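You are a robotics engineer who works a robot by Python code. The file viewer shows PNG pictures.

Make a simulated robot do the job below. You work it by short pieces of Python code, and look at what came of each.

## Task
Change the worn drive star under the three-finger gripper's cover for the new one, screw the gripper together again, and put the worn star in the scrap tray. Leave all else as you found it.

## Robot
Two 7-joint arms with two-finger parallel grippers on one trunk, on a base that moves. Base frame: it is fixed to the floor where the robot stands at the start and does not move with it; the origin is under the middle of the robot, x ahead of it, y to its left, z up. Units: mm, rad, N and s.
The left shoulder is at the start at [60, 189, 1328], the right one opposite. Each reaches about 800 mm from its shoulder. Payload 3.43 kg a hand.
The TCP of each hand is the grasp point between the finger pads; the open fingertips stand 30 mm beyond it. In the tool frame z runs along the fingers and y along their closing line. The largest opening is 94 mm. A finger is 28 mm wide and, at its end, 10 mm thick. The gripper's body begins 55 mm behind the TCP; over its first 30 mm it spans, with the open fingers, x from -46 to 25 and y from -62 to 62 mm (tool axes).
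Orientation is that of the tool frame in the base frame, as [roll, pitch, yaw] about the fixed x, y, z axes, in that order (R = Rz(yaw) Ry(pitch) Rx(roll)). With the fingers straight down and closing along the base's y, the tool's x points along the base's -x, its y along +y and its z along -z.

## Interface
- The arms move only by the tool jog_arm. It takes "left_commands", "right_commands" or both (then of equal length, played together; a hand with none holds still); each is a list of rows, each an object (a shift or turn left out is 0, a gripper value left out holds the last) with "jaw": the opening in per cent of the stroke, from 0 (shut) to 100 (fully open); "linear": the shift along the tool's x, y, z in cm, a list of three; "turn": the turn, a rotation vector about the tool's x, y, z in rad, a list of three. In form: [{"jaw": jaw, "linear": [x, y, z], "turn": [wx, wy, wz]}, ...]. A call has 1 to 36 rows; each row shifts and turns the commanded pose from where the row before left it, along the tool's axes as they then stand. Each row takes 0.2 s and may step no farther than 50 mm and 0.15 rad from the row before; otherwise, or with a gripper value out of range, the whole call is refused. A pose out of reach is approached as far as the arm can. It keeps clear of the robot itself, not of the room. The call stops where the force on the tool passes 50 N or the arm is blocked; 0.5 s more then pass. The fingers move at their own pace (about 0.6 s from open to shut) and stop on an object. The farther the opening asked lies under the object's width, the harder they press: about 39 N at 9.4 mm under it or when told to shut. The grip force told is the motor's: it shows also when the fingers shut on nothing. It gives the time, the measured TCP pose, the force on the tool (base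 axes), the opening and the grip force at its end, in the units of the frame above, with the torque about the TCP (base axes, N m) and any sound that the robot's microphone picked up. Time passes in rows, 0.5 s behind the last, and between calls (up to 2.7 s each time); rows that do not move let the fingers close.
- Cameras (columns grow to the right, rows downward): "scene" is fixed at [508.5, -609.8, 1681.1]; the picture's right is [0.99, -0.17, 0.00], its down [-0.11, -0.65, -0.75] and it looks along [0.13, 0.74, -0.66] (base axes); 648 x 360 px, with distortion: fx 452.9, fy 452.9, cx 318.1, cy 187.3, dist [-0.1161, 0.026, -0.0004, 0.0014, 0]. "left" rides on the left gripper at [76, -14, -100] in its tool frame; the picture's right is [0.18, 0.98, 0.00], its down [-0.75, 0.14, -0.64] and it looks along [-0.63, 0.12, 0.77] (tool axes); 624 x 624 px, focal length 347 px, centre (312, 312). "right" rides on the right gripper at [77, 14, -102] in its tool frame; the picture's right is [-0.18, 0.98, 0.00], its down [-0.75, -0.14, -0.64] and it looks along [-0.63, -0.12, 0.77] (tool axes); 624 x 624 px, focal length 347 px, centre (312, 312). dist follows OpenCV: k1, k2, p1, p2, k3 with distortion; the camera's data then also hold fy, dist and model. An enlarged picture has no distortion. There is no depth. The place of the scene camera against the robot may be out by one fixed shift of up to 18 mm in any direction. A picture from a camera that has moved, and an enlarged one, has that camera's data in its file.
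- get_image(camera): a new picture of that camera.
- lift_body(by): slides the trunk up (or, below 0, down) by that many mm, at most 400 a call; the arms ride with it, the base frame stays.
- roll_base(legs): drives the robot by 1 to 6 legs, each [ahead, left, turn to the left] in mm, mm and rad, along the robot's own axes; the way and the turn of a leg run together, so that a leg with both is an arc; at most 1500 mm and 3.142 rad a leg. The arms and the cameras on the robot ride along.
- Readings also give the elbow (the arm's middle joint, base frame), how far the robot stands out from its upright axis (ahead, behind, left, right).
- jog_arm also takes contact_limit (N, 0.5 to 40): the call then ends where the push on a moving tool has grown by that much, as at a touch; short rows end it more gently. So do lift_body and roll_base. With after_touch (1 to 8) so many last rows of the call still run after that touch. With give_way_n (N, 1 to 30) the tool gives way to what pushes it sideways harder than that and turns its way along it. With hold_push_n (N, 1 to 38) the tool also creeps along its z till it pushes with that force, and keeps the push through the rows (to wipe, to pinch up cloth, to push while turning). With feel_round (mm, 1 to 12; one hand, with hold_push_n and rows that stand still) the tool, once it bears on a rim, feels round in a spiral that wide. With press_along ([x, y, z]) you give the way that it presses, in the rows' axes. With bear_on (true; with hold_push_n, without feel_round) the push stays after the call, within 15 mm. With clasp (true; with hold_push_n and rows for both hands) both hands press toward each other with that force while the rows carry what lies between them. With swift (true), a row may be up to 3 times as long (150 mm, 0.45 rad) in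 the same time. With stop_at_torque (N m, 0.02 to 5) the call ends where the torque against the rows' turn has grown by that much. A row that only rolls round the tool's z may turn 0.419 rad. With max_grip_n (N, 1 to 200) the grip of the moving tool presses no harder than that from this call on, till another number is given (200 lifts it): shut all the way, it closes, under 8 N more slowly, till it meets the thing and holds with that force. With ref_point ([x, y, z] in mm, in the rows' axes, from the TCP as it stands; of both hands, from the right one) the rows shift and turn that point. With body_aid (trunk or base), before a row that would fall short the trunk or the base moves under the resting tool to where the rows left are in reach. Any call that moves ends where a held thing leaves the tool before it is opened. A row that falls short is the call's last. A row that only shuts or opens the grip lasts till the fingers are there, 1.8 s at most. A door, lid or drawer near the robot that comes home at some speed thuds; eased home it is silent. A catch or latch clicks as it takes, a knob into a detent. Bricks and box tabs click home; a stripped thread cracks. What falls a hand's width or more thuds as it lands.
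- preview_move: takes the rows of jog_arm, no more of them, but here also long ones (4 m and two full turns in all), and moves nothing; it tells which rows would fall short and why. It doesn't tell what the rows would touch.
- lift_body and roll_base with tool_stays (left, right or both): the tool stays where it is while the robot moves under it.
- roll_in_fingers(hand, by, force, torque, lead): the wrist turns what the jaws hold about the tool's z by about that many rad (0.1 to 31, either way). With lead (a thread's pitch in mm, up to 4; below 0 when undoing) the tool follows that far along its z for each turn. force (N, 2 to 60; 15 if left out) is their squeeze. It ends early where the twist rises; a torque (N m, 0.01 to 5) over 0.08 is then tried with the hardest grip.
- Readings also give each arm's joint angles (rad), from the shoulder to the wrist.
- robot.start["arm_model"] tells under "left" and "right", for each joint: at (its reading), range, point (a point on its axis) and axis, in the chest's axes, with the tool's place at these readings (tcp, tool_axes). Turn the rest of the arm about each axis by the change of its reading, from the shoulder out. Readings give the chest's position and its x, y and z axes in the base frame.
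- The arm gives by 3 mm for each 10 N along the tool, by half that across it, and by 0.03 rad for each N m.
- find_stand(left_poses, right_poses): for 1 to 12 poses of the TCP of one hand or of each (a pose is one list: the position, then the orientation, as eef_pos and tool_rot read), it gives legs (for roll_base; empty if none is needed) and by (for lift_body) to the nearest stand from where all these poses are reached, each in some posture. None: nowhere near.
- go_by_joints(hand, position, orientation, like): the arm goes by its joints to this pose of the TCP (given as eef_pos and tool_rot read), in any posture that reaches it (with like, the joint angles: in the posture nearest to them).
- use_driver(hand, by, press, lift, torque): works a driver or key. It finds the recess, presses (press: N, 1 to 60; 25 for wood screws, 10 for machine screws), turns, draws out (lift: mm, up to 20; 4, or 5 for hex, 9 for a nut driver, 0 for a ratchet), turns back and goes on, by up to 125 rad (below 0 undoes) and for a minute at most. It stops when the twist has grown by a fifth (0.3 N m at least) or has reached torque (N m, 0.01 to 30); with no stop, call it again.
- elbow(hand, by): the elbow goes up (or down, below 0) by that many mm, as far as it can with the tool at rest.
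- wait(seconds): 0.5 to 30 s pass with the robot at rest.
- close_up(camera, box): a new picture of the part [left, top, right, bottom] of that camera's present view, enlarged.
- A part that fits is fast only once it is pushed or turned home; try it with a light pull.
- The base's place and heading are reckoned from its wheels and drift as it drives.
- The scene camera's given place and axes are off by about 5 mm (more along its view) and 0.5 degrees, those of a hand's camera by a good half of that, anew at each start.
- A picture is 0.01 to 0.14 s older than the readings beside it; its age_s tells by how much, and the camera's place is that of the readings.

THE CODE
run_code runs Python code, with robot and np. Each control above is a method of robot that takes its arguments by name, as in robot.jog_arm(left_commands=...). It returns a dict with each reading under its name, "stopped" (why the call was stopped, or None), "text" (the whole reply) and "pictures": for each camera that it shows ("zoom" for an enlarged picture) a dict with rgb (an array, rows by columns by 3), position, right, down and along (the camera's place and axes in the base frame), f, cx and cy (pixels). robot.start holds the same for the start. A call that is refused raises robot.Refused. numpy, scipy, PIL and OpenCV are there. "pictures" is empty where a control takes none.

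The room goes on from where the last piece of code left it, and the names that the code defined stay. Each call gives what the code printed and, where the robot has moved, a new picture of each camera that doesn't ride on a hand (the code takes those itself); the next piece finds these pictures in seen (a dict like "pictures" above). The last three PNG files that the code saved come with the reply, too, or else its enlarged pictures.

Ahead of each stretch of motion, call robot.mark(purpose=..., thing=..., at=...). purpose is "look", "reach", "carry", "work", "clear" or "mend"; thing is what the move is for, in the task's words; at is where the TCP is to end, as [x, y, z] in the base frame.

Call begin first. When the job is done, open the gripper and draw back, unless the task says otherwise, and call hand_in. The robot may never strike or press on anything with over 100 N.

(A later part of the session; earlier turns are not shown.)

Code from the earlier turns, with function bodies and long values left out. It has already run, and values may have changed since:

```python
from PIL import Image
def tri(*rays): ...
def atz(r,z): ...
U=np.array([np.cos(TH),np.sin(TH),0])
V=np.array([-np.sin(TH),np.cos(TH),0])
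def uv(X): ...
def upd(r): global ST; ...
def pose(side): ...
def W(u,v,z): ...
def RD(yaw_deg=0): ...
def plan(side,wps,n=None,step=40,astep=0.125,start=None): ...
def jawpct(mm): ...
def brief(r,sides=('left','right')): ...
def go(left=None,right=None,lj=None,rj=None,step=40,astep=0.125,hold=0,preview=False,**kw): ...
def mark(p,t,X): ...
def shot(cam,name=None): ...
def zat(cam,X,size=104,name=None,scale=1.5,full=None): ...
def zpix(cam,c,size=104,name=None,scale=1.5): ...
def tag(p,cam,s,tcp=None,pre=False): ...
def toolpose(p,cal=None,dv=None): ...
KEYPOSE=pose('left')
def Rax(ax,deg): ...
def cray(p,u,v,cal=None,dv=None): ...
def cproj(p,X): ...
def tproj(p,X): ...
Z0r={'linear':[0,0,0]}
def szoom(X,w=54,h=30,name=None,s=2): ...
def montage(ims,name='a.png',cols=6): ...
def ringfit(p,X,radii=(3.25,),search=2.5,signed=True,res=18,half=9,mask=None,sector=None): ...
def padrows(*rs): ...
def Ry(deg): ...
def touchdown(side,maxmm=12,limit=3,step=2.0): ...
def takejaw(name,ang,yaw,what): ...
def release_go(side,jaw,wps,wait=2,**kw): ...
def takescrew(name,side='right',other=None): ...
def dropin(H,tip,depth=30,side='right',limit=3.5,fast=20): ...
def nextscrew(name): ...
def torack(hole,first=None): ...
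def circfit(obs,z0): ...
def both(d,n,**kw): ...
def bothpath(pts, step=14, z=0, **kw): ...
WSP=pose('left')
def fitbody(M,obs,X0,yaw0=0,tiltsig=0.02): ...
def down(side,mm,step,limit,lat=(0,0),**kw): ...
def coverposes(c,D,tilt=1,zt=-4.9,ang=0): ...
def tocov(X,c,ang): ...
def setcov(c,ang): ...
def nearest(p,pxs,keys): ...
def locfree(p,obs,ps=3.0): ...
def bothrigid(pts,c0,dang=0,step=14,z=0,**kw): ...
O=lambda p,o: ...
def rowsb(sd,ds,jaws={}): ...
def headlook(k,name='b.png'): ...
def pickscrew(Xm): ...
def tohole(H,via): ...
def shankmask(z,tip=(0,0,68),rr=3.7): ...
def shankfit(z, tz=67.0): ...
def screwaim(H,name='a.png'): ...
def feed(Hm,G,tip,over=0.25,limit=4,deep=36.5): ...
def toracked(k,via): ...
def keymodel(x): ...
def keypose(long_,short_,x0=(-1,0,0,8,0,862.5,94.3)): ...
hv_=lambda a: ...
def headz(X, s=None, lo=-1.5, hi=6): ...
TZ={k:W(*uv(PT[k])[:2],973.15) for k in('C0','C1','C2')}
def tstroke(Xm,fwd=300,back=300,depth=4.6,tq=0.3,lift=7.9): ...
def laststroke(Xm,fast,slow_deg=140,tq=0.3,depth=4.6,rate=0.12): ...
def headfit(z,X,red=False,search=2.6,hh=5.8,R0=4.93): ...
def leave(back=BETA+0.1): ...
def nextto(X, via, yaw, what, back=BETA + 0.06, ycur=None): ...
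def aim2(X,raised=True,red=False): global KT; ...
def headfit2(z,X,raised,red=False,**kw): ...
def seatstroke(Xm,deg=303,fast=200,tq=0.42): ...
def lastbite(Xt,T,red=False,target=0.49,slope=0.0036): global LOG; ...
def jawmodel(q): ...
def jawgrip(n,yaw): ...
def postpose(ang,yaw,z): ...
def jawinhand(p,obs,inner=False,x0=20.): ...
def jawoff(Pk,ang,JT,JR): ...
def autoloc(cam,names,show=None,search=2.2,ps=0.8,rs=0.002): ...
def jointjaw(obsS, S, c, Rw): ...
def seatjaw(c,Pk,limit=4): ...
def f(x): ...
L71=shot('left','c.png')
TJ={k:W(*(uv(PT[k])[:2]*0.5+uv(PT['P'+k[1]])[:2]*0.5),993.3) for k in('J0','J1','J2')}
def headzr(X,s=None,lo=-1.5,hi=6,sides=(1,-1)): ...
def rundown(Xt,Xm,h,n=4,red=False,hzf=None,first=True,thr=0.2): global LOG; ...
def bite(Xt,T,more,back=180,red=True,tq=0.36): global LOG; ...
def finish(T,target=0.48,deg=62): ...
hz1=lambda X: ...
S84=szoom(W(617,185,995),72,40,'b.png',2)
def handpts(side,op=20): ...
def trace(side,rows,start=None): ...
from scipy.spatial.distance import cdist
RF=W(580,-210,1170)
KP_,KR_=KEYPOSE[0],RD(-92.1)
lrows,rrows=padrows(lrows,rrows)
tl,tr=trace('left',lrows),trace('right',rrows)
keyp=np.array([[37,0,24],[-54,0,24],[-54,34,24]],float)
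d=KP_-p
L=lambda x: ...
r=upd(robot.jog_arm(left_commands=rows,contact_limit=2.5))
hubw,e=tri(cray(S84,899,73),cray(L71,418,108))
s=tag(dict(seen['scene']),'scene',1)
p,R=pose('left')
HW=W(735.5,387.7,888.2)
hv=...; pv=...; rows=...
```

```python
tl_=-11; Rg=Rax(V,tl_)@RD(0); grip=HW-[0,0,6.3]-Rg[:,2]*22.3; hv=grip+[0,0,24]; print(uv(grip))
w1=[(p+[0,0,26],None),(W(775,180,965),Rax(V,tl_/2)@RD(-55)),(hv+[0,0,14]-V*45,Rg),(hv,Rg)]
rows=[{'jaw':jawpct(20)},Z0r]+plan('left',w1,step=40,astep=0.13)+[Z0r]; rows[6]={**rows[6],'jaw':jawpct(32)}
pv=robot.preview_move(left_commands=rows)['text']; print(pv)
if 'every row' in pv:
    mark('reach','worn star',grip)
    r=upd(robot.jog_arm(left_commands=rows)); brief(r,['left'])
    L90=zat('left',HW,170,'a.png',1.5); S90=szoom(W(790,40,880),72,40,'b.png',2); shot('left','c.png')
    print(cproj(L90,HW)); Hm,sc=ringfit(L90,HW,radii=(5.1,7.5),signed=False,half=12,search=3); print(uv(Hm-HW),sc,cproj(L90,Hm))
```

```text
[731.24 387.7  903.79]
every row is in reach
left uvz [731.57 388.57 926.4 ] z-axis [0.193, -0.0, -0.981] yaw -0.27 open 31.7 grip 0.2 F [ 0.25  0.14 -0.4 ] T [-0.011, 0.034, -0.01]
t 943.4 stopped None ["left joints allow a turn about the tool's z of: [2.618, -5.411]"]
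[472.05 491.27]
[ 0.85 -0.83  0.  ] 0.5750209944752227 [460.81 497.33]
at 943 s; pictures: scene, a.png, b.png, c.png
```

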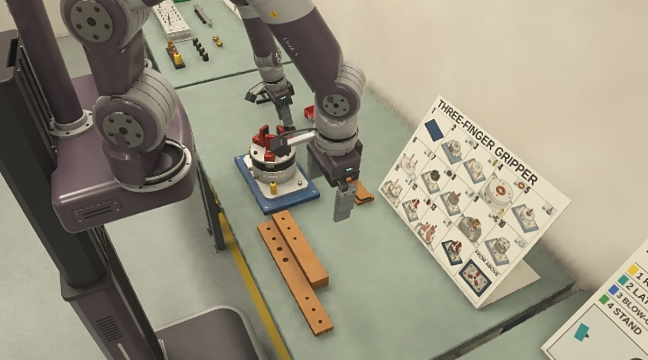

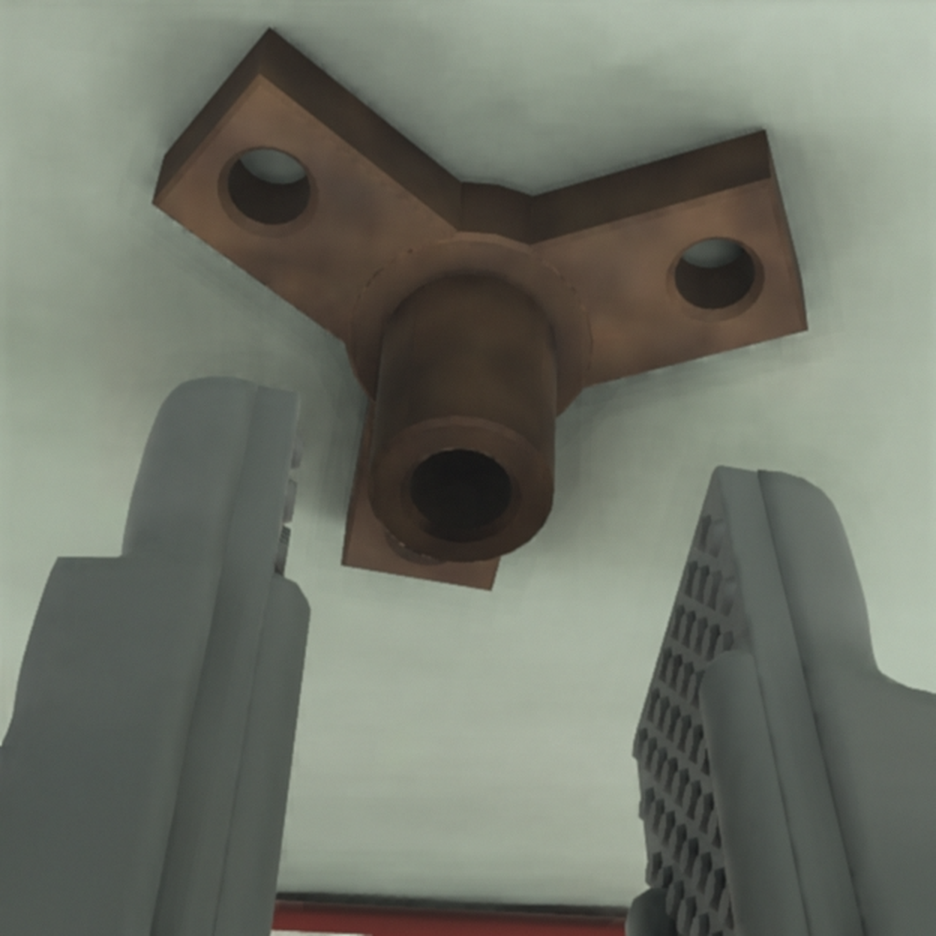

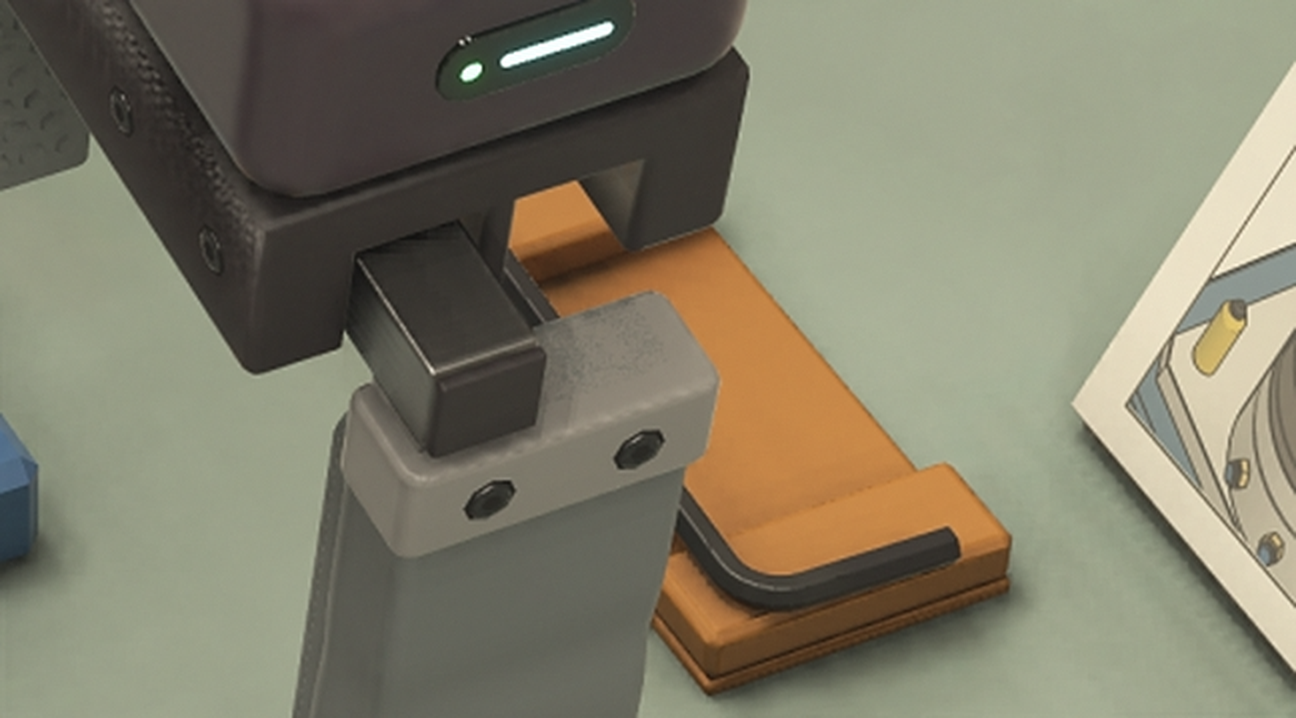

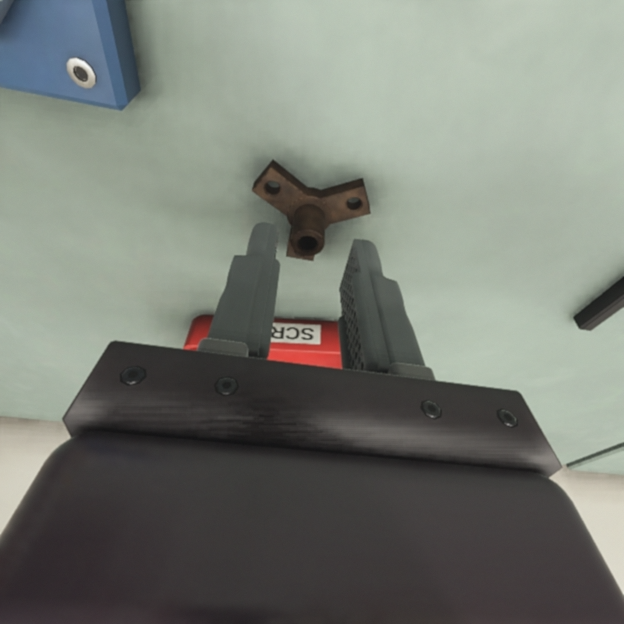

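```python
grip=grip+W(0.6,-0.8,0)
rows=plan('left',[(grip,Rg)],step=12)+[{'jaw':0}]+[Z0r]*3
r=upd(robot.jog_arm(left_commands=rows,max_grip_n=22)); brief(r,['left'])
if 12<r['left_opening']<17:
    p,R=pose('left'); dT=W(882,387,0)-W(736,387,0); tg=grip+dT
    w2=[(p+[0,0,28]+U*6,Rg),(grip+dT*0.4+[0,0,46],Rg),(grip+dT*0.9+[0,0,44],Rg),(tg+[0,0,26],Rg),(tg+[0,0,10],Rg)]
    pv=go(left=w2+[(tg,Rg)],step=28,preview=True)['text']
    if 'every row' in pv:
        mark('carry','worn star',tg+[0,0,3])
        r=go(left=w2,step=28,hold=1); shot('left','a.png')
```

```text
left uvz [731.4  387.27 905.  ] z-axis [0.195, -0.003, -0.981] yaw 0.41 open 15.6 grip 19.0 F [-0.37 -0.2   0.5 ] T [-0.038, 0.011, 0.01]
t 946.4 stopped None ['left_mean force: [-0.06, -0.22, -0.09]', 'right_mean force: [-0.23, 0.02, -0.03]', "left joints allow a turn about the tool's z of: [2.618, -5.411]"]
10 rows: every row is in reach
left uvz [878.72 385.74 914.5 ] z-axis [0.193, 0.003, -0.981] yaw -0.22 open 15.6 grip 19.6 F [ 0.31 -0.72 -0.7 ] T [0.03, 0.033, -0.01]
t 948.8 stopped None ["left joints allow a turn about the tool's z of: [2.793, -3.142]"]
at 949 s; pictures: scene, a.png
```

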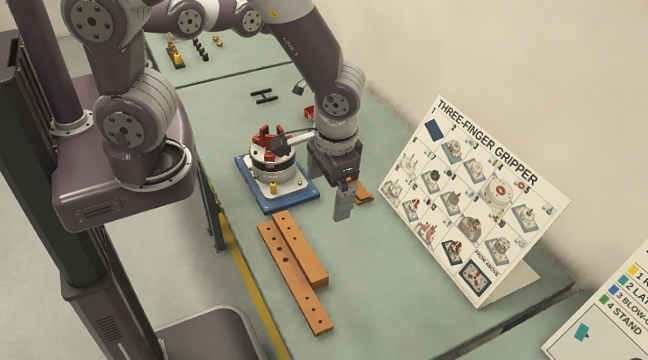

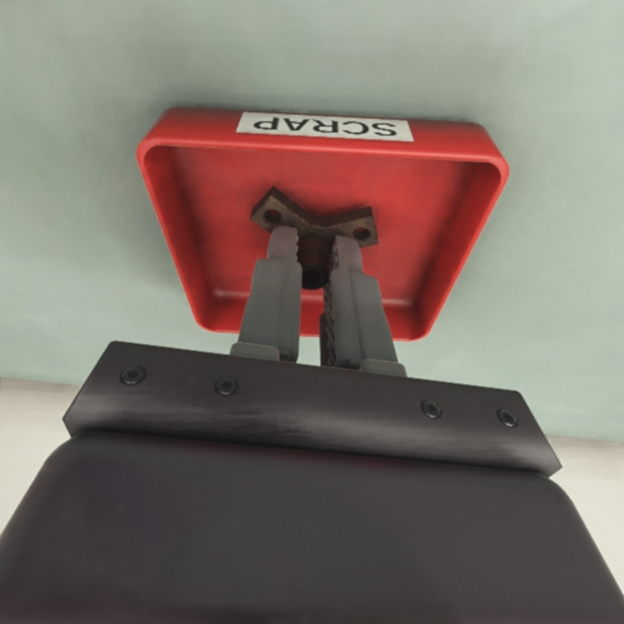

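```python
r=touchdown('left',maxmm=12,limit=2.5,step=2.0)
if r['stopped']:
    p,R=pose('left'); LF=W(720,420,1090)
    rows=[{'jaw':jawpct(34)},Z0r]+plan('left',[(p+[0,0,45]-U*6,None),(W(810,400,1020),None),(LF,Rax(V,-8)@RD(0))],step=36); rows[7]={**rows[7],'jaw':100.}
    pv=robot.preview_move(left_commands=rows)['text']; print(pv)
    if 'every row' in pv:
        mark('clear','worn star',LF); r=upd(robot.jog_arm(left_commands=rows+[Z0r])); brief(r)
        shot('left','a.png'); SF=szoom(W(617,185,975),90,50,'b.png',2); shot('right','c.png')
```

```text
touch [877.84 387.35 909.  ] F [ 0.15  0.16 -0.4 ] stopped in row 4 (le
every row is in reach
left uvz [ 719.68  418.01 1088.3 ] z-axis [0.137, -0.001, -0.991] yaw -0.1 open 94.1 grip 0.1 F [0.32 0.01 0.1 ] T [0.018, 0.026, -0.03]
right uvz [ 580.7  -209.54 1169.3 ] z-axis [-0.0, 0.139, -0.99] yaw 0.07 open 94.1 grip 0.1 F [-0.16  0.88 -0.2 ] T [-0.018, 0.047, 0.01]
t 953.2 stopped None ["left joints allow a turn about the tool's z of: [2.443, -3.491]"]
at 953 s; pictures: scene, a.png, b.png, c.png
```

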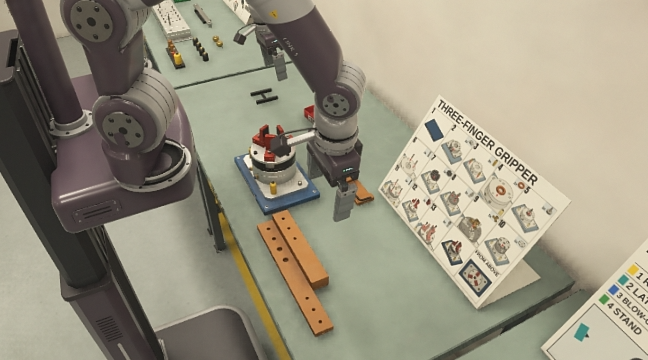

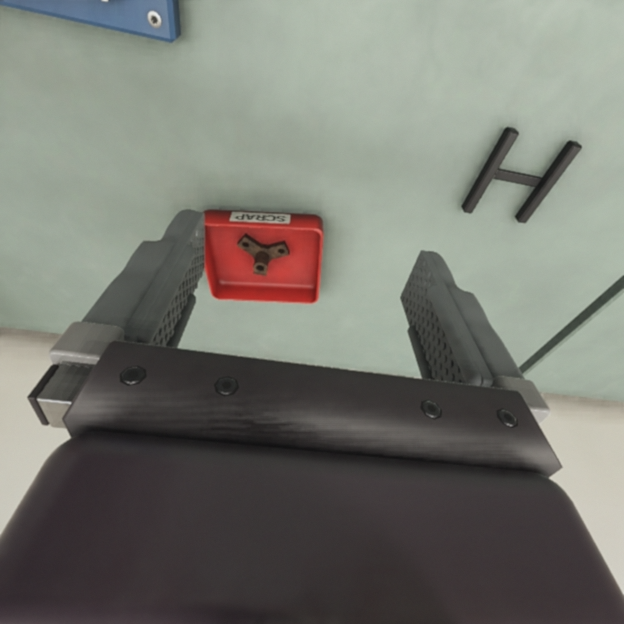

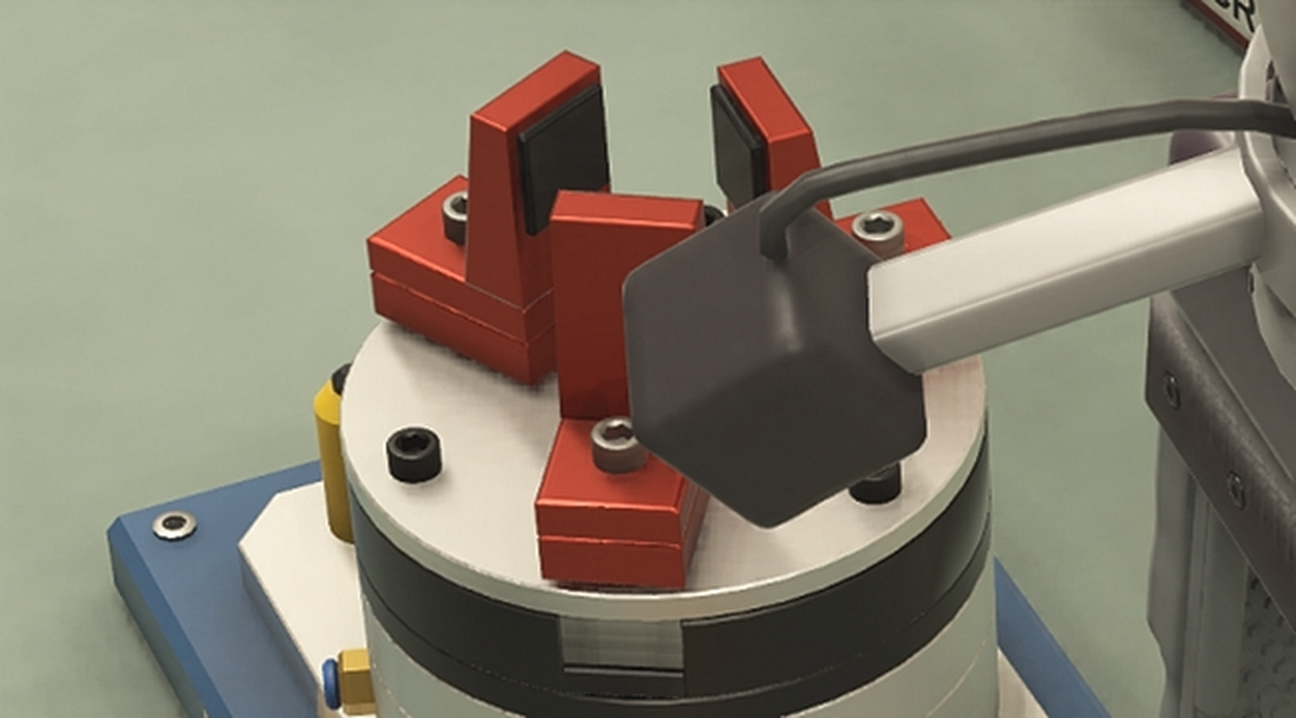

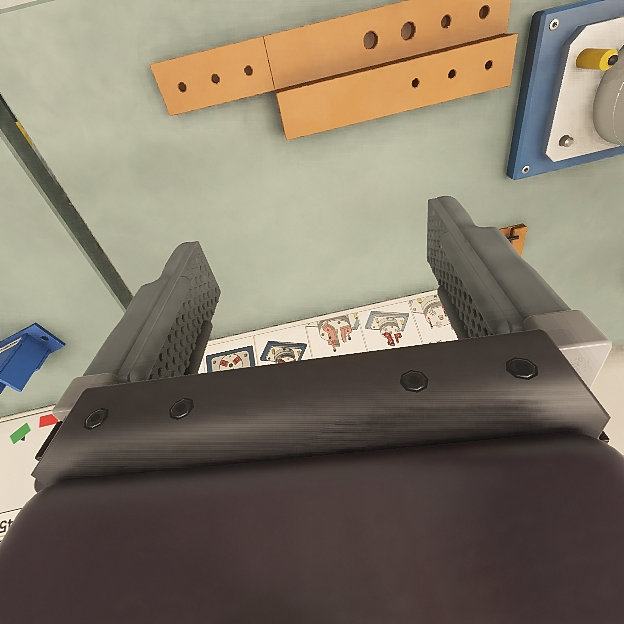

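```python
a=robot.start['pictures']['scene']['rgb']; b=shot('scene')['rgb']
montage([Image.fromarray(x).crop((130,0,600,360)).resize((940,720),Image.LANCZOS) for x in(a,b)],'a.png',cols=2)
print(headz(TZ['C0']),headzr(TJ['J2'],sides=(1,)),hz1(TJ['J1']))
```

```text
(-0.12, 0.05, 0.87) (0.3, 0.0, 0.4) (0.21, -0.45, 0.46)
at 953 s; pictures: a.png
```

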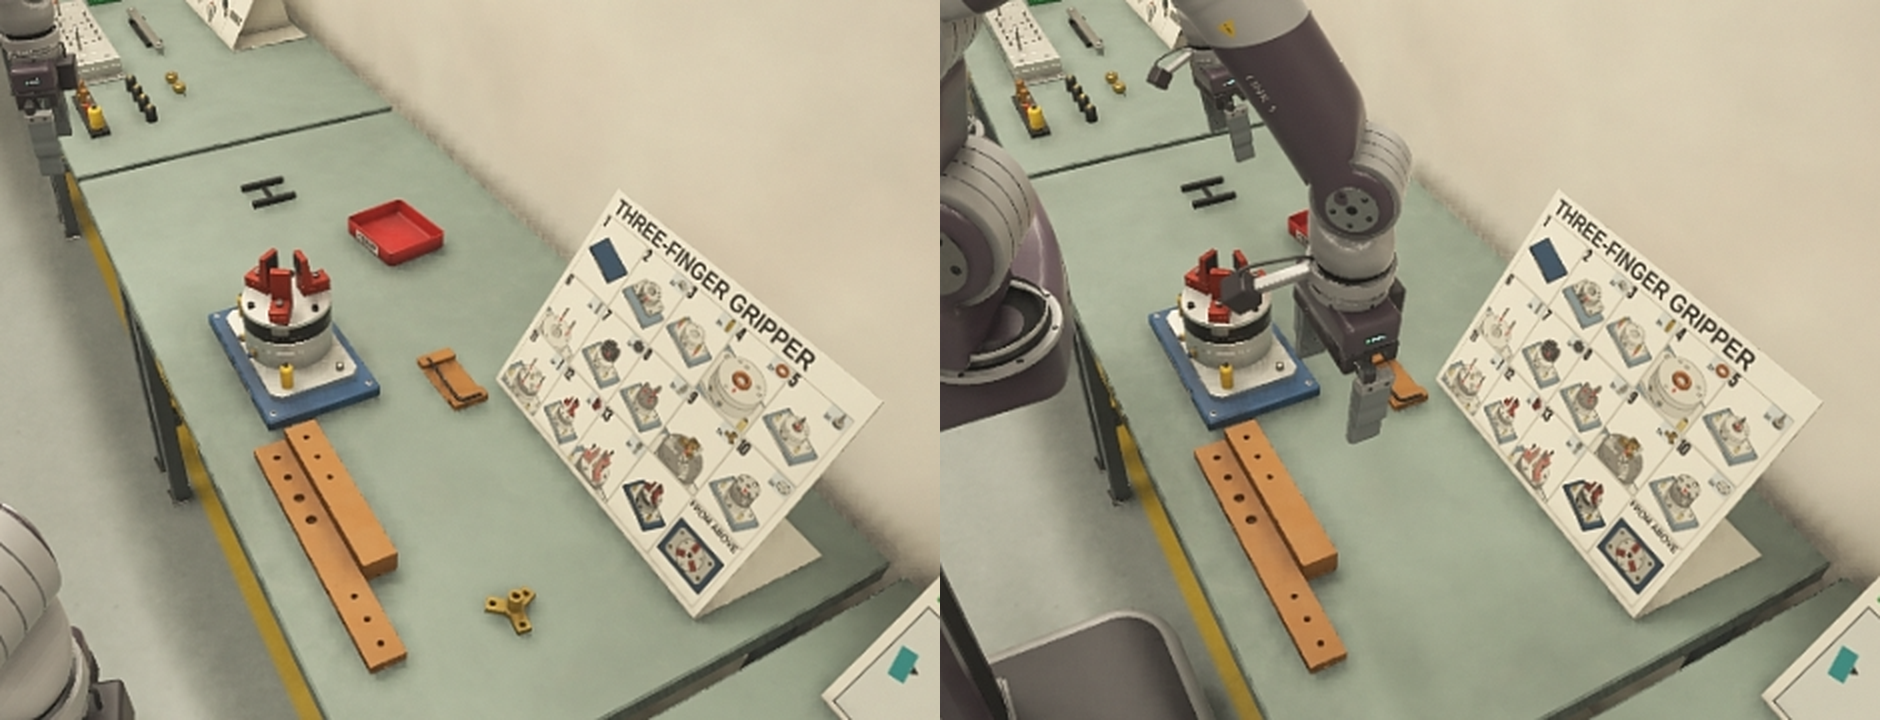

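Request:
hand_in()

```text
Handed in.
```

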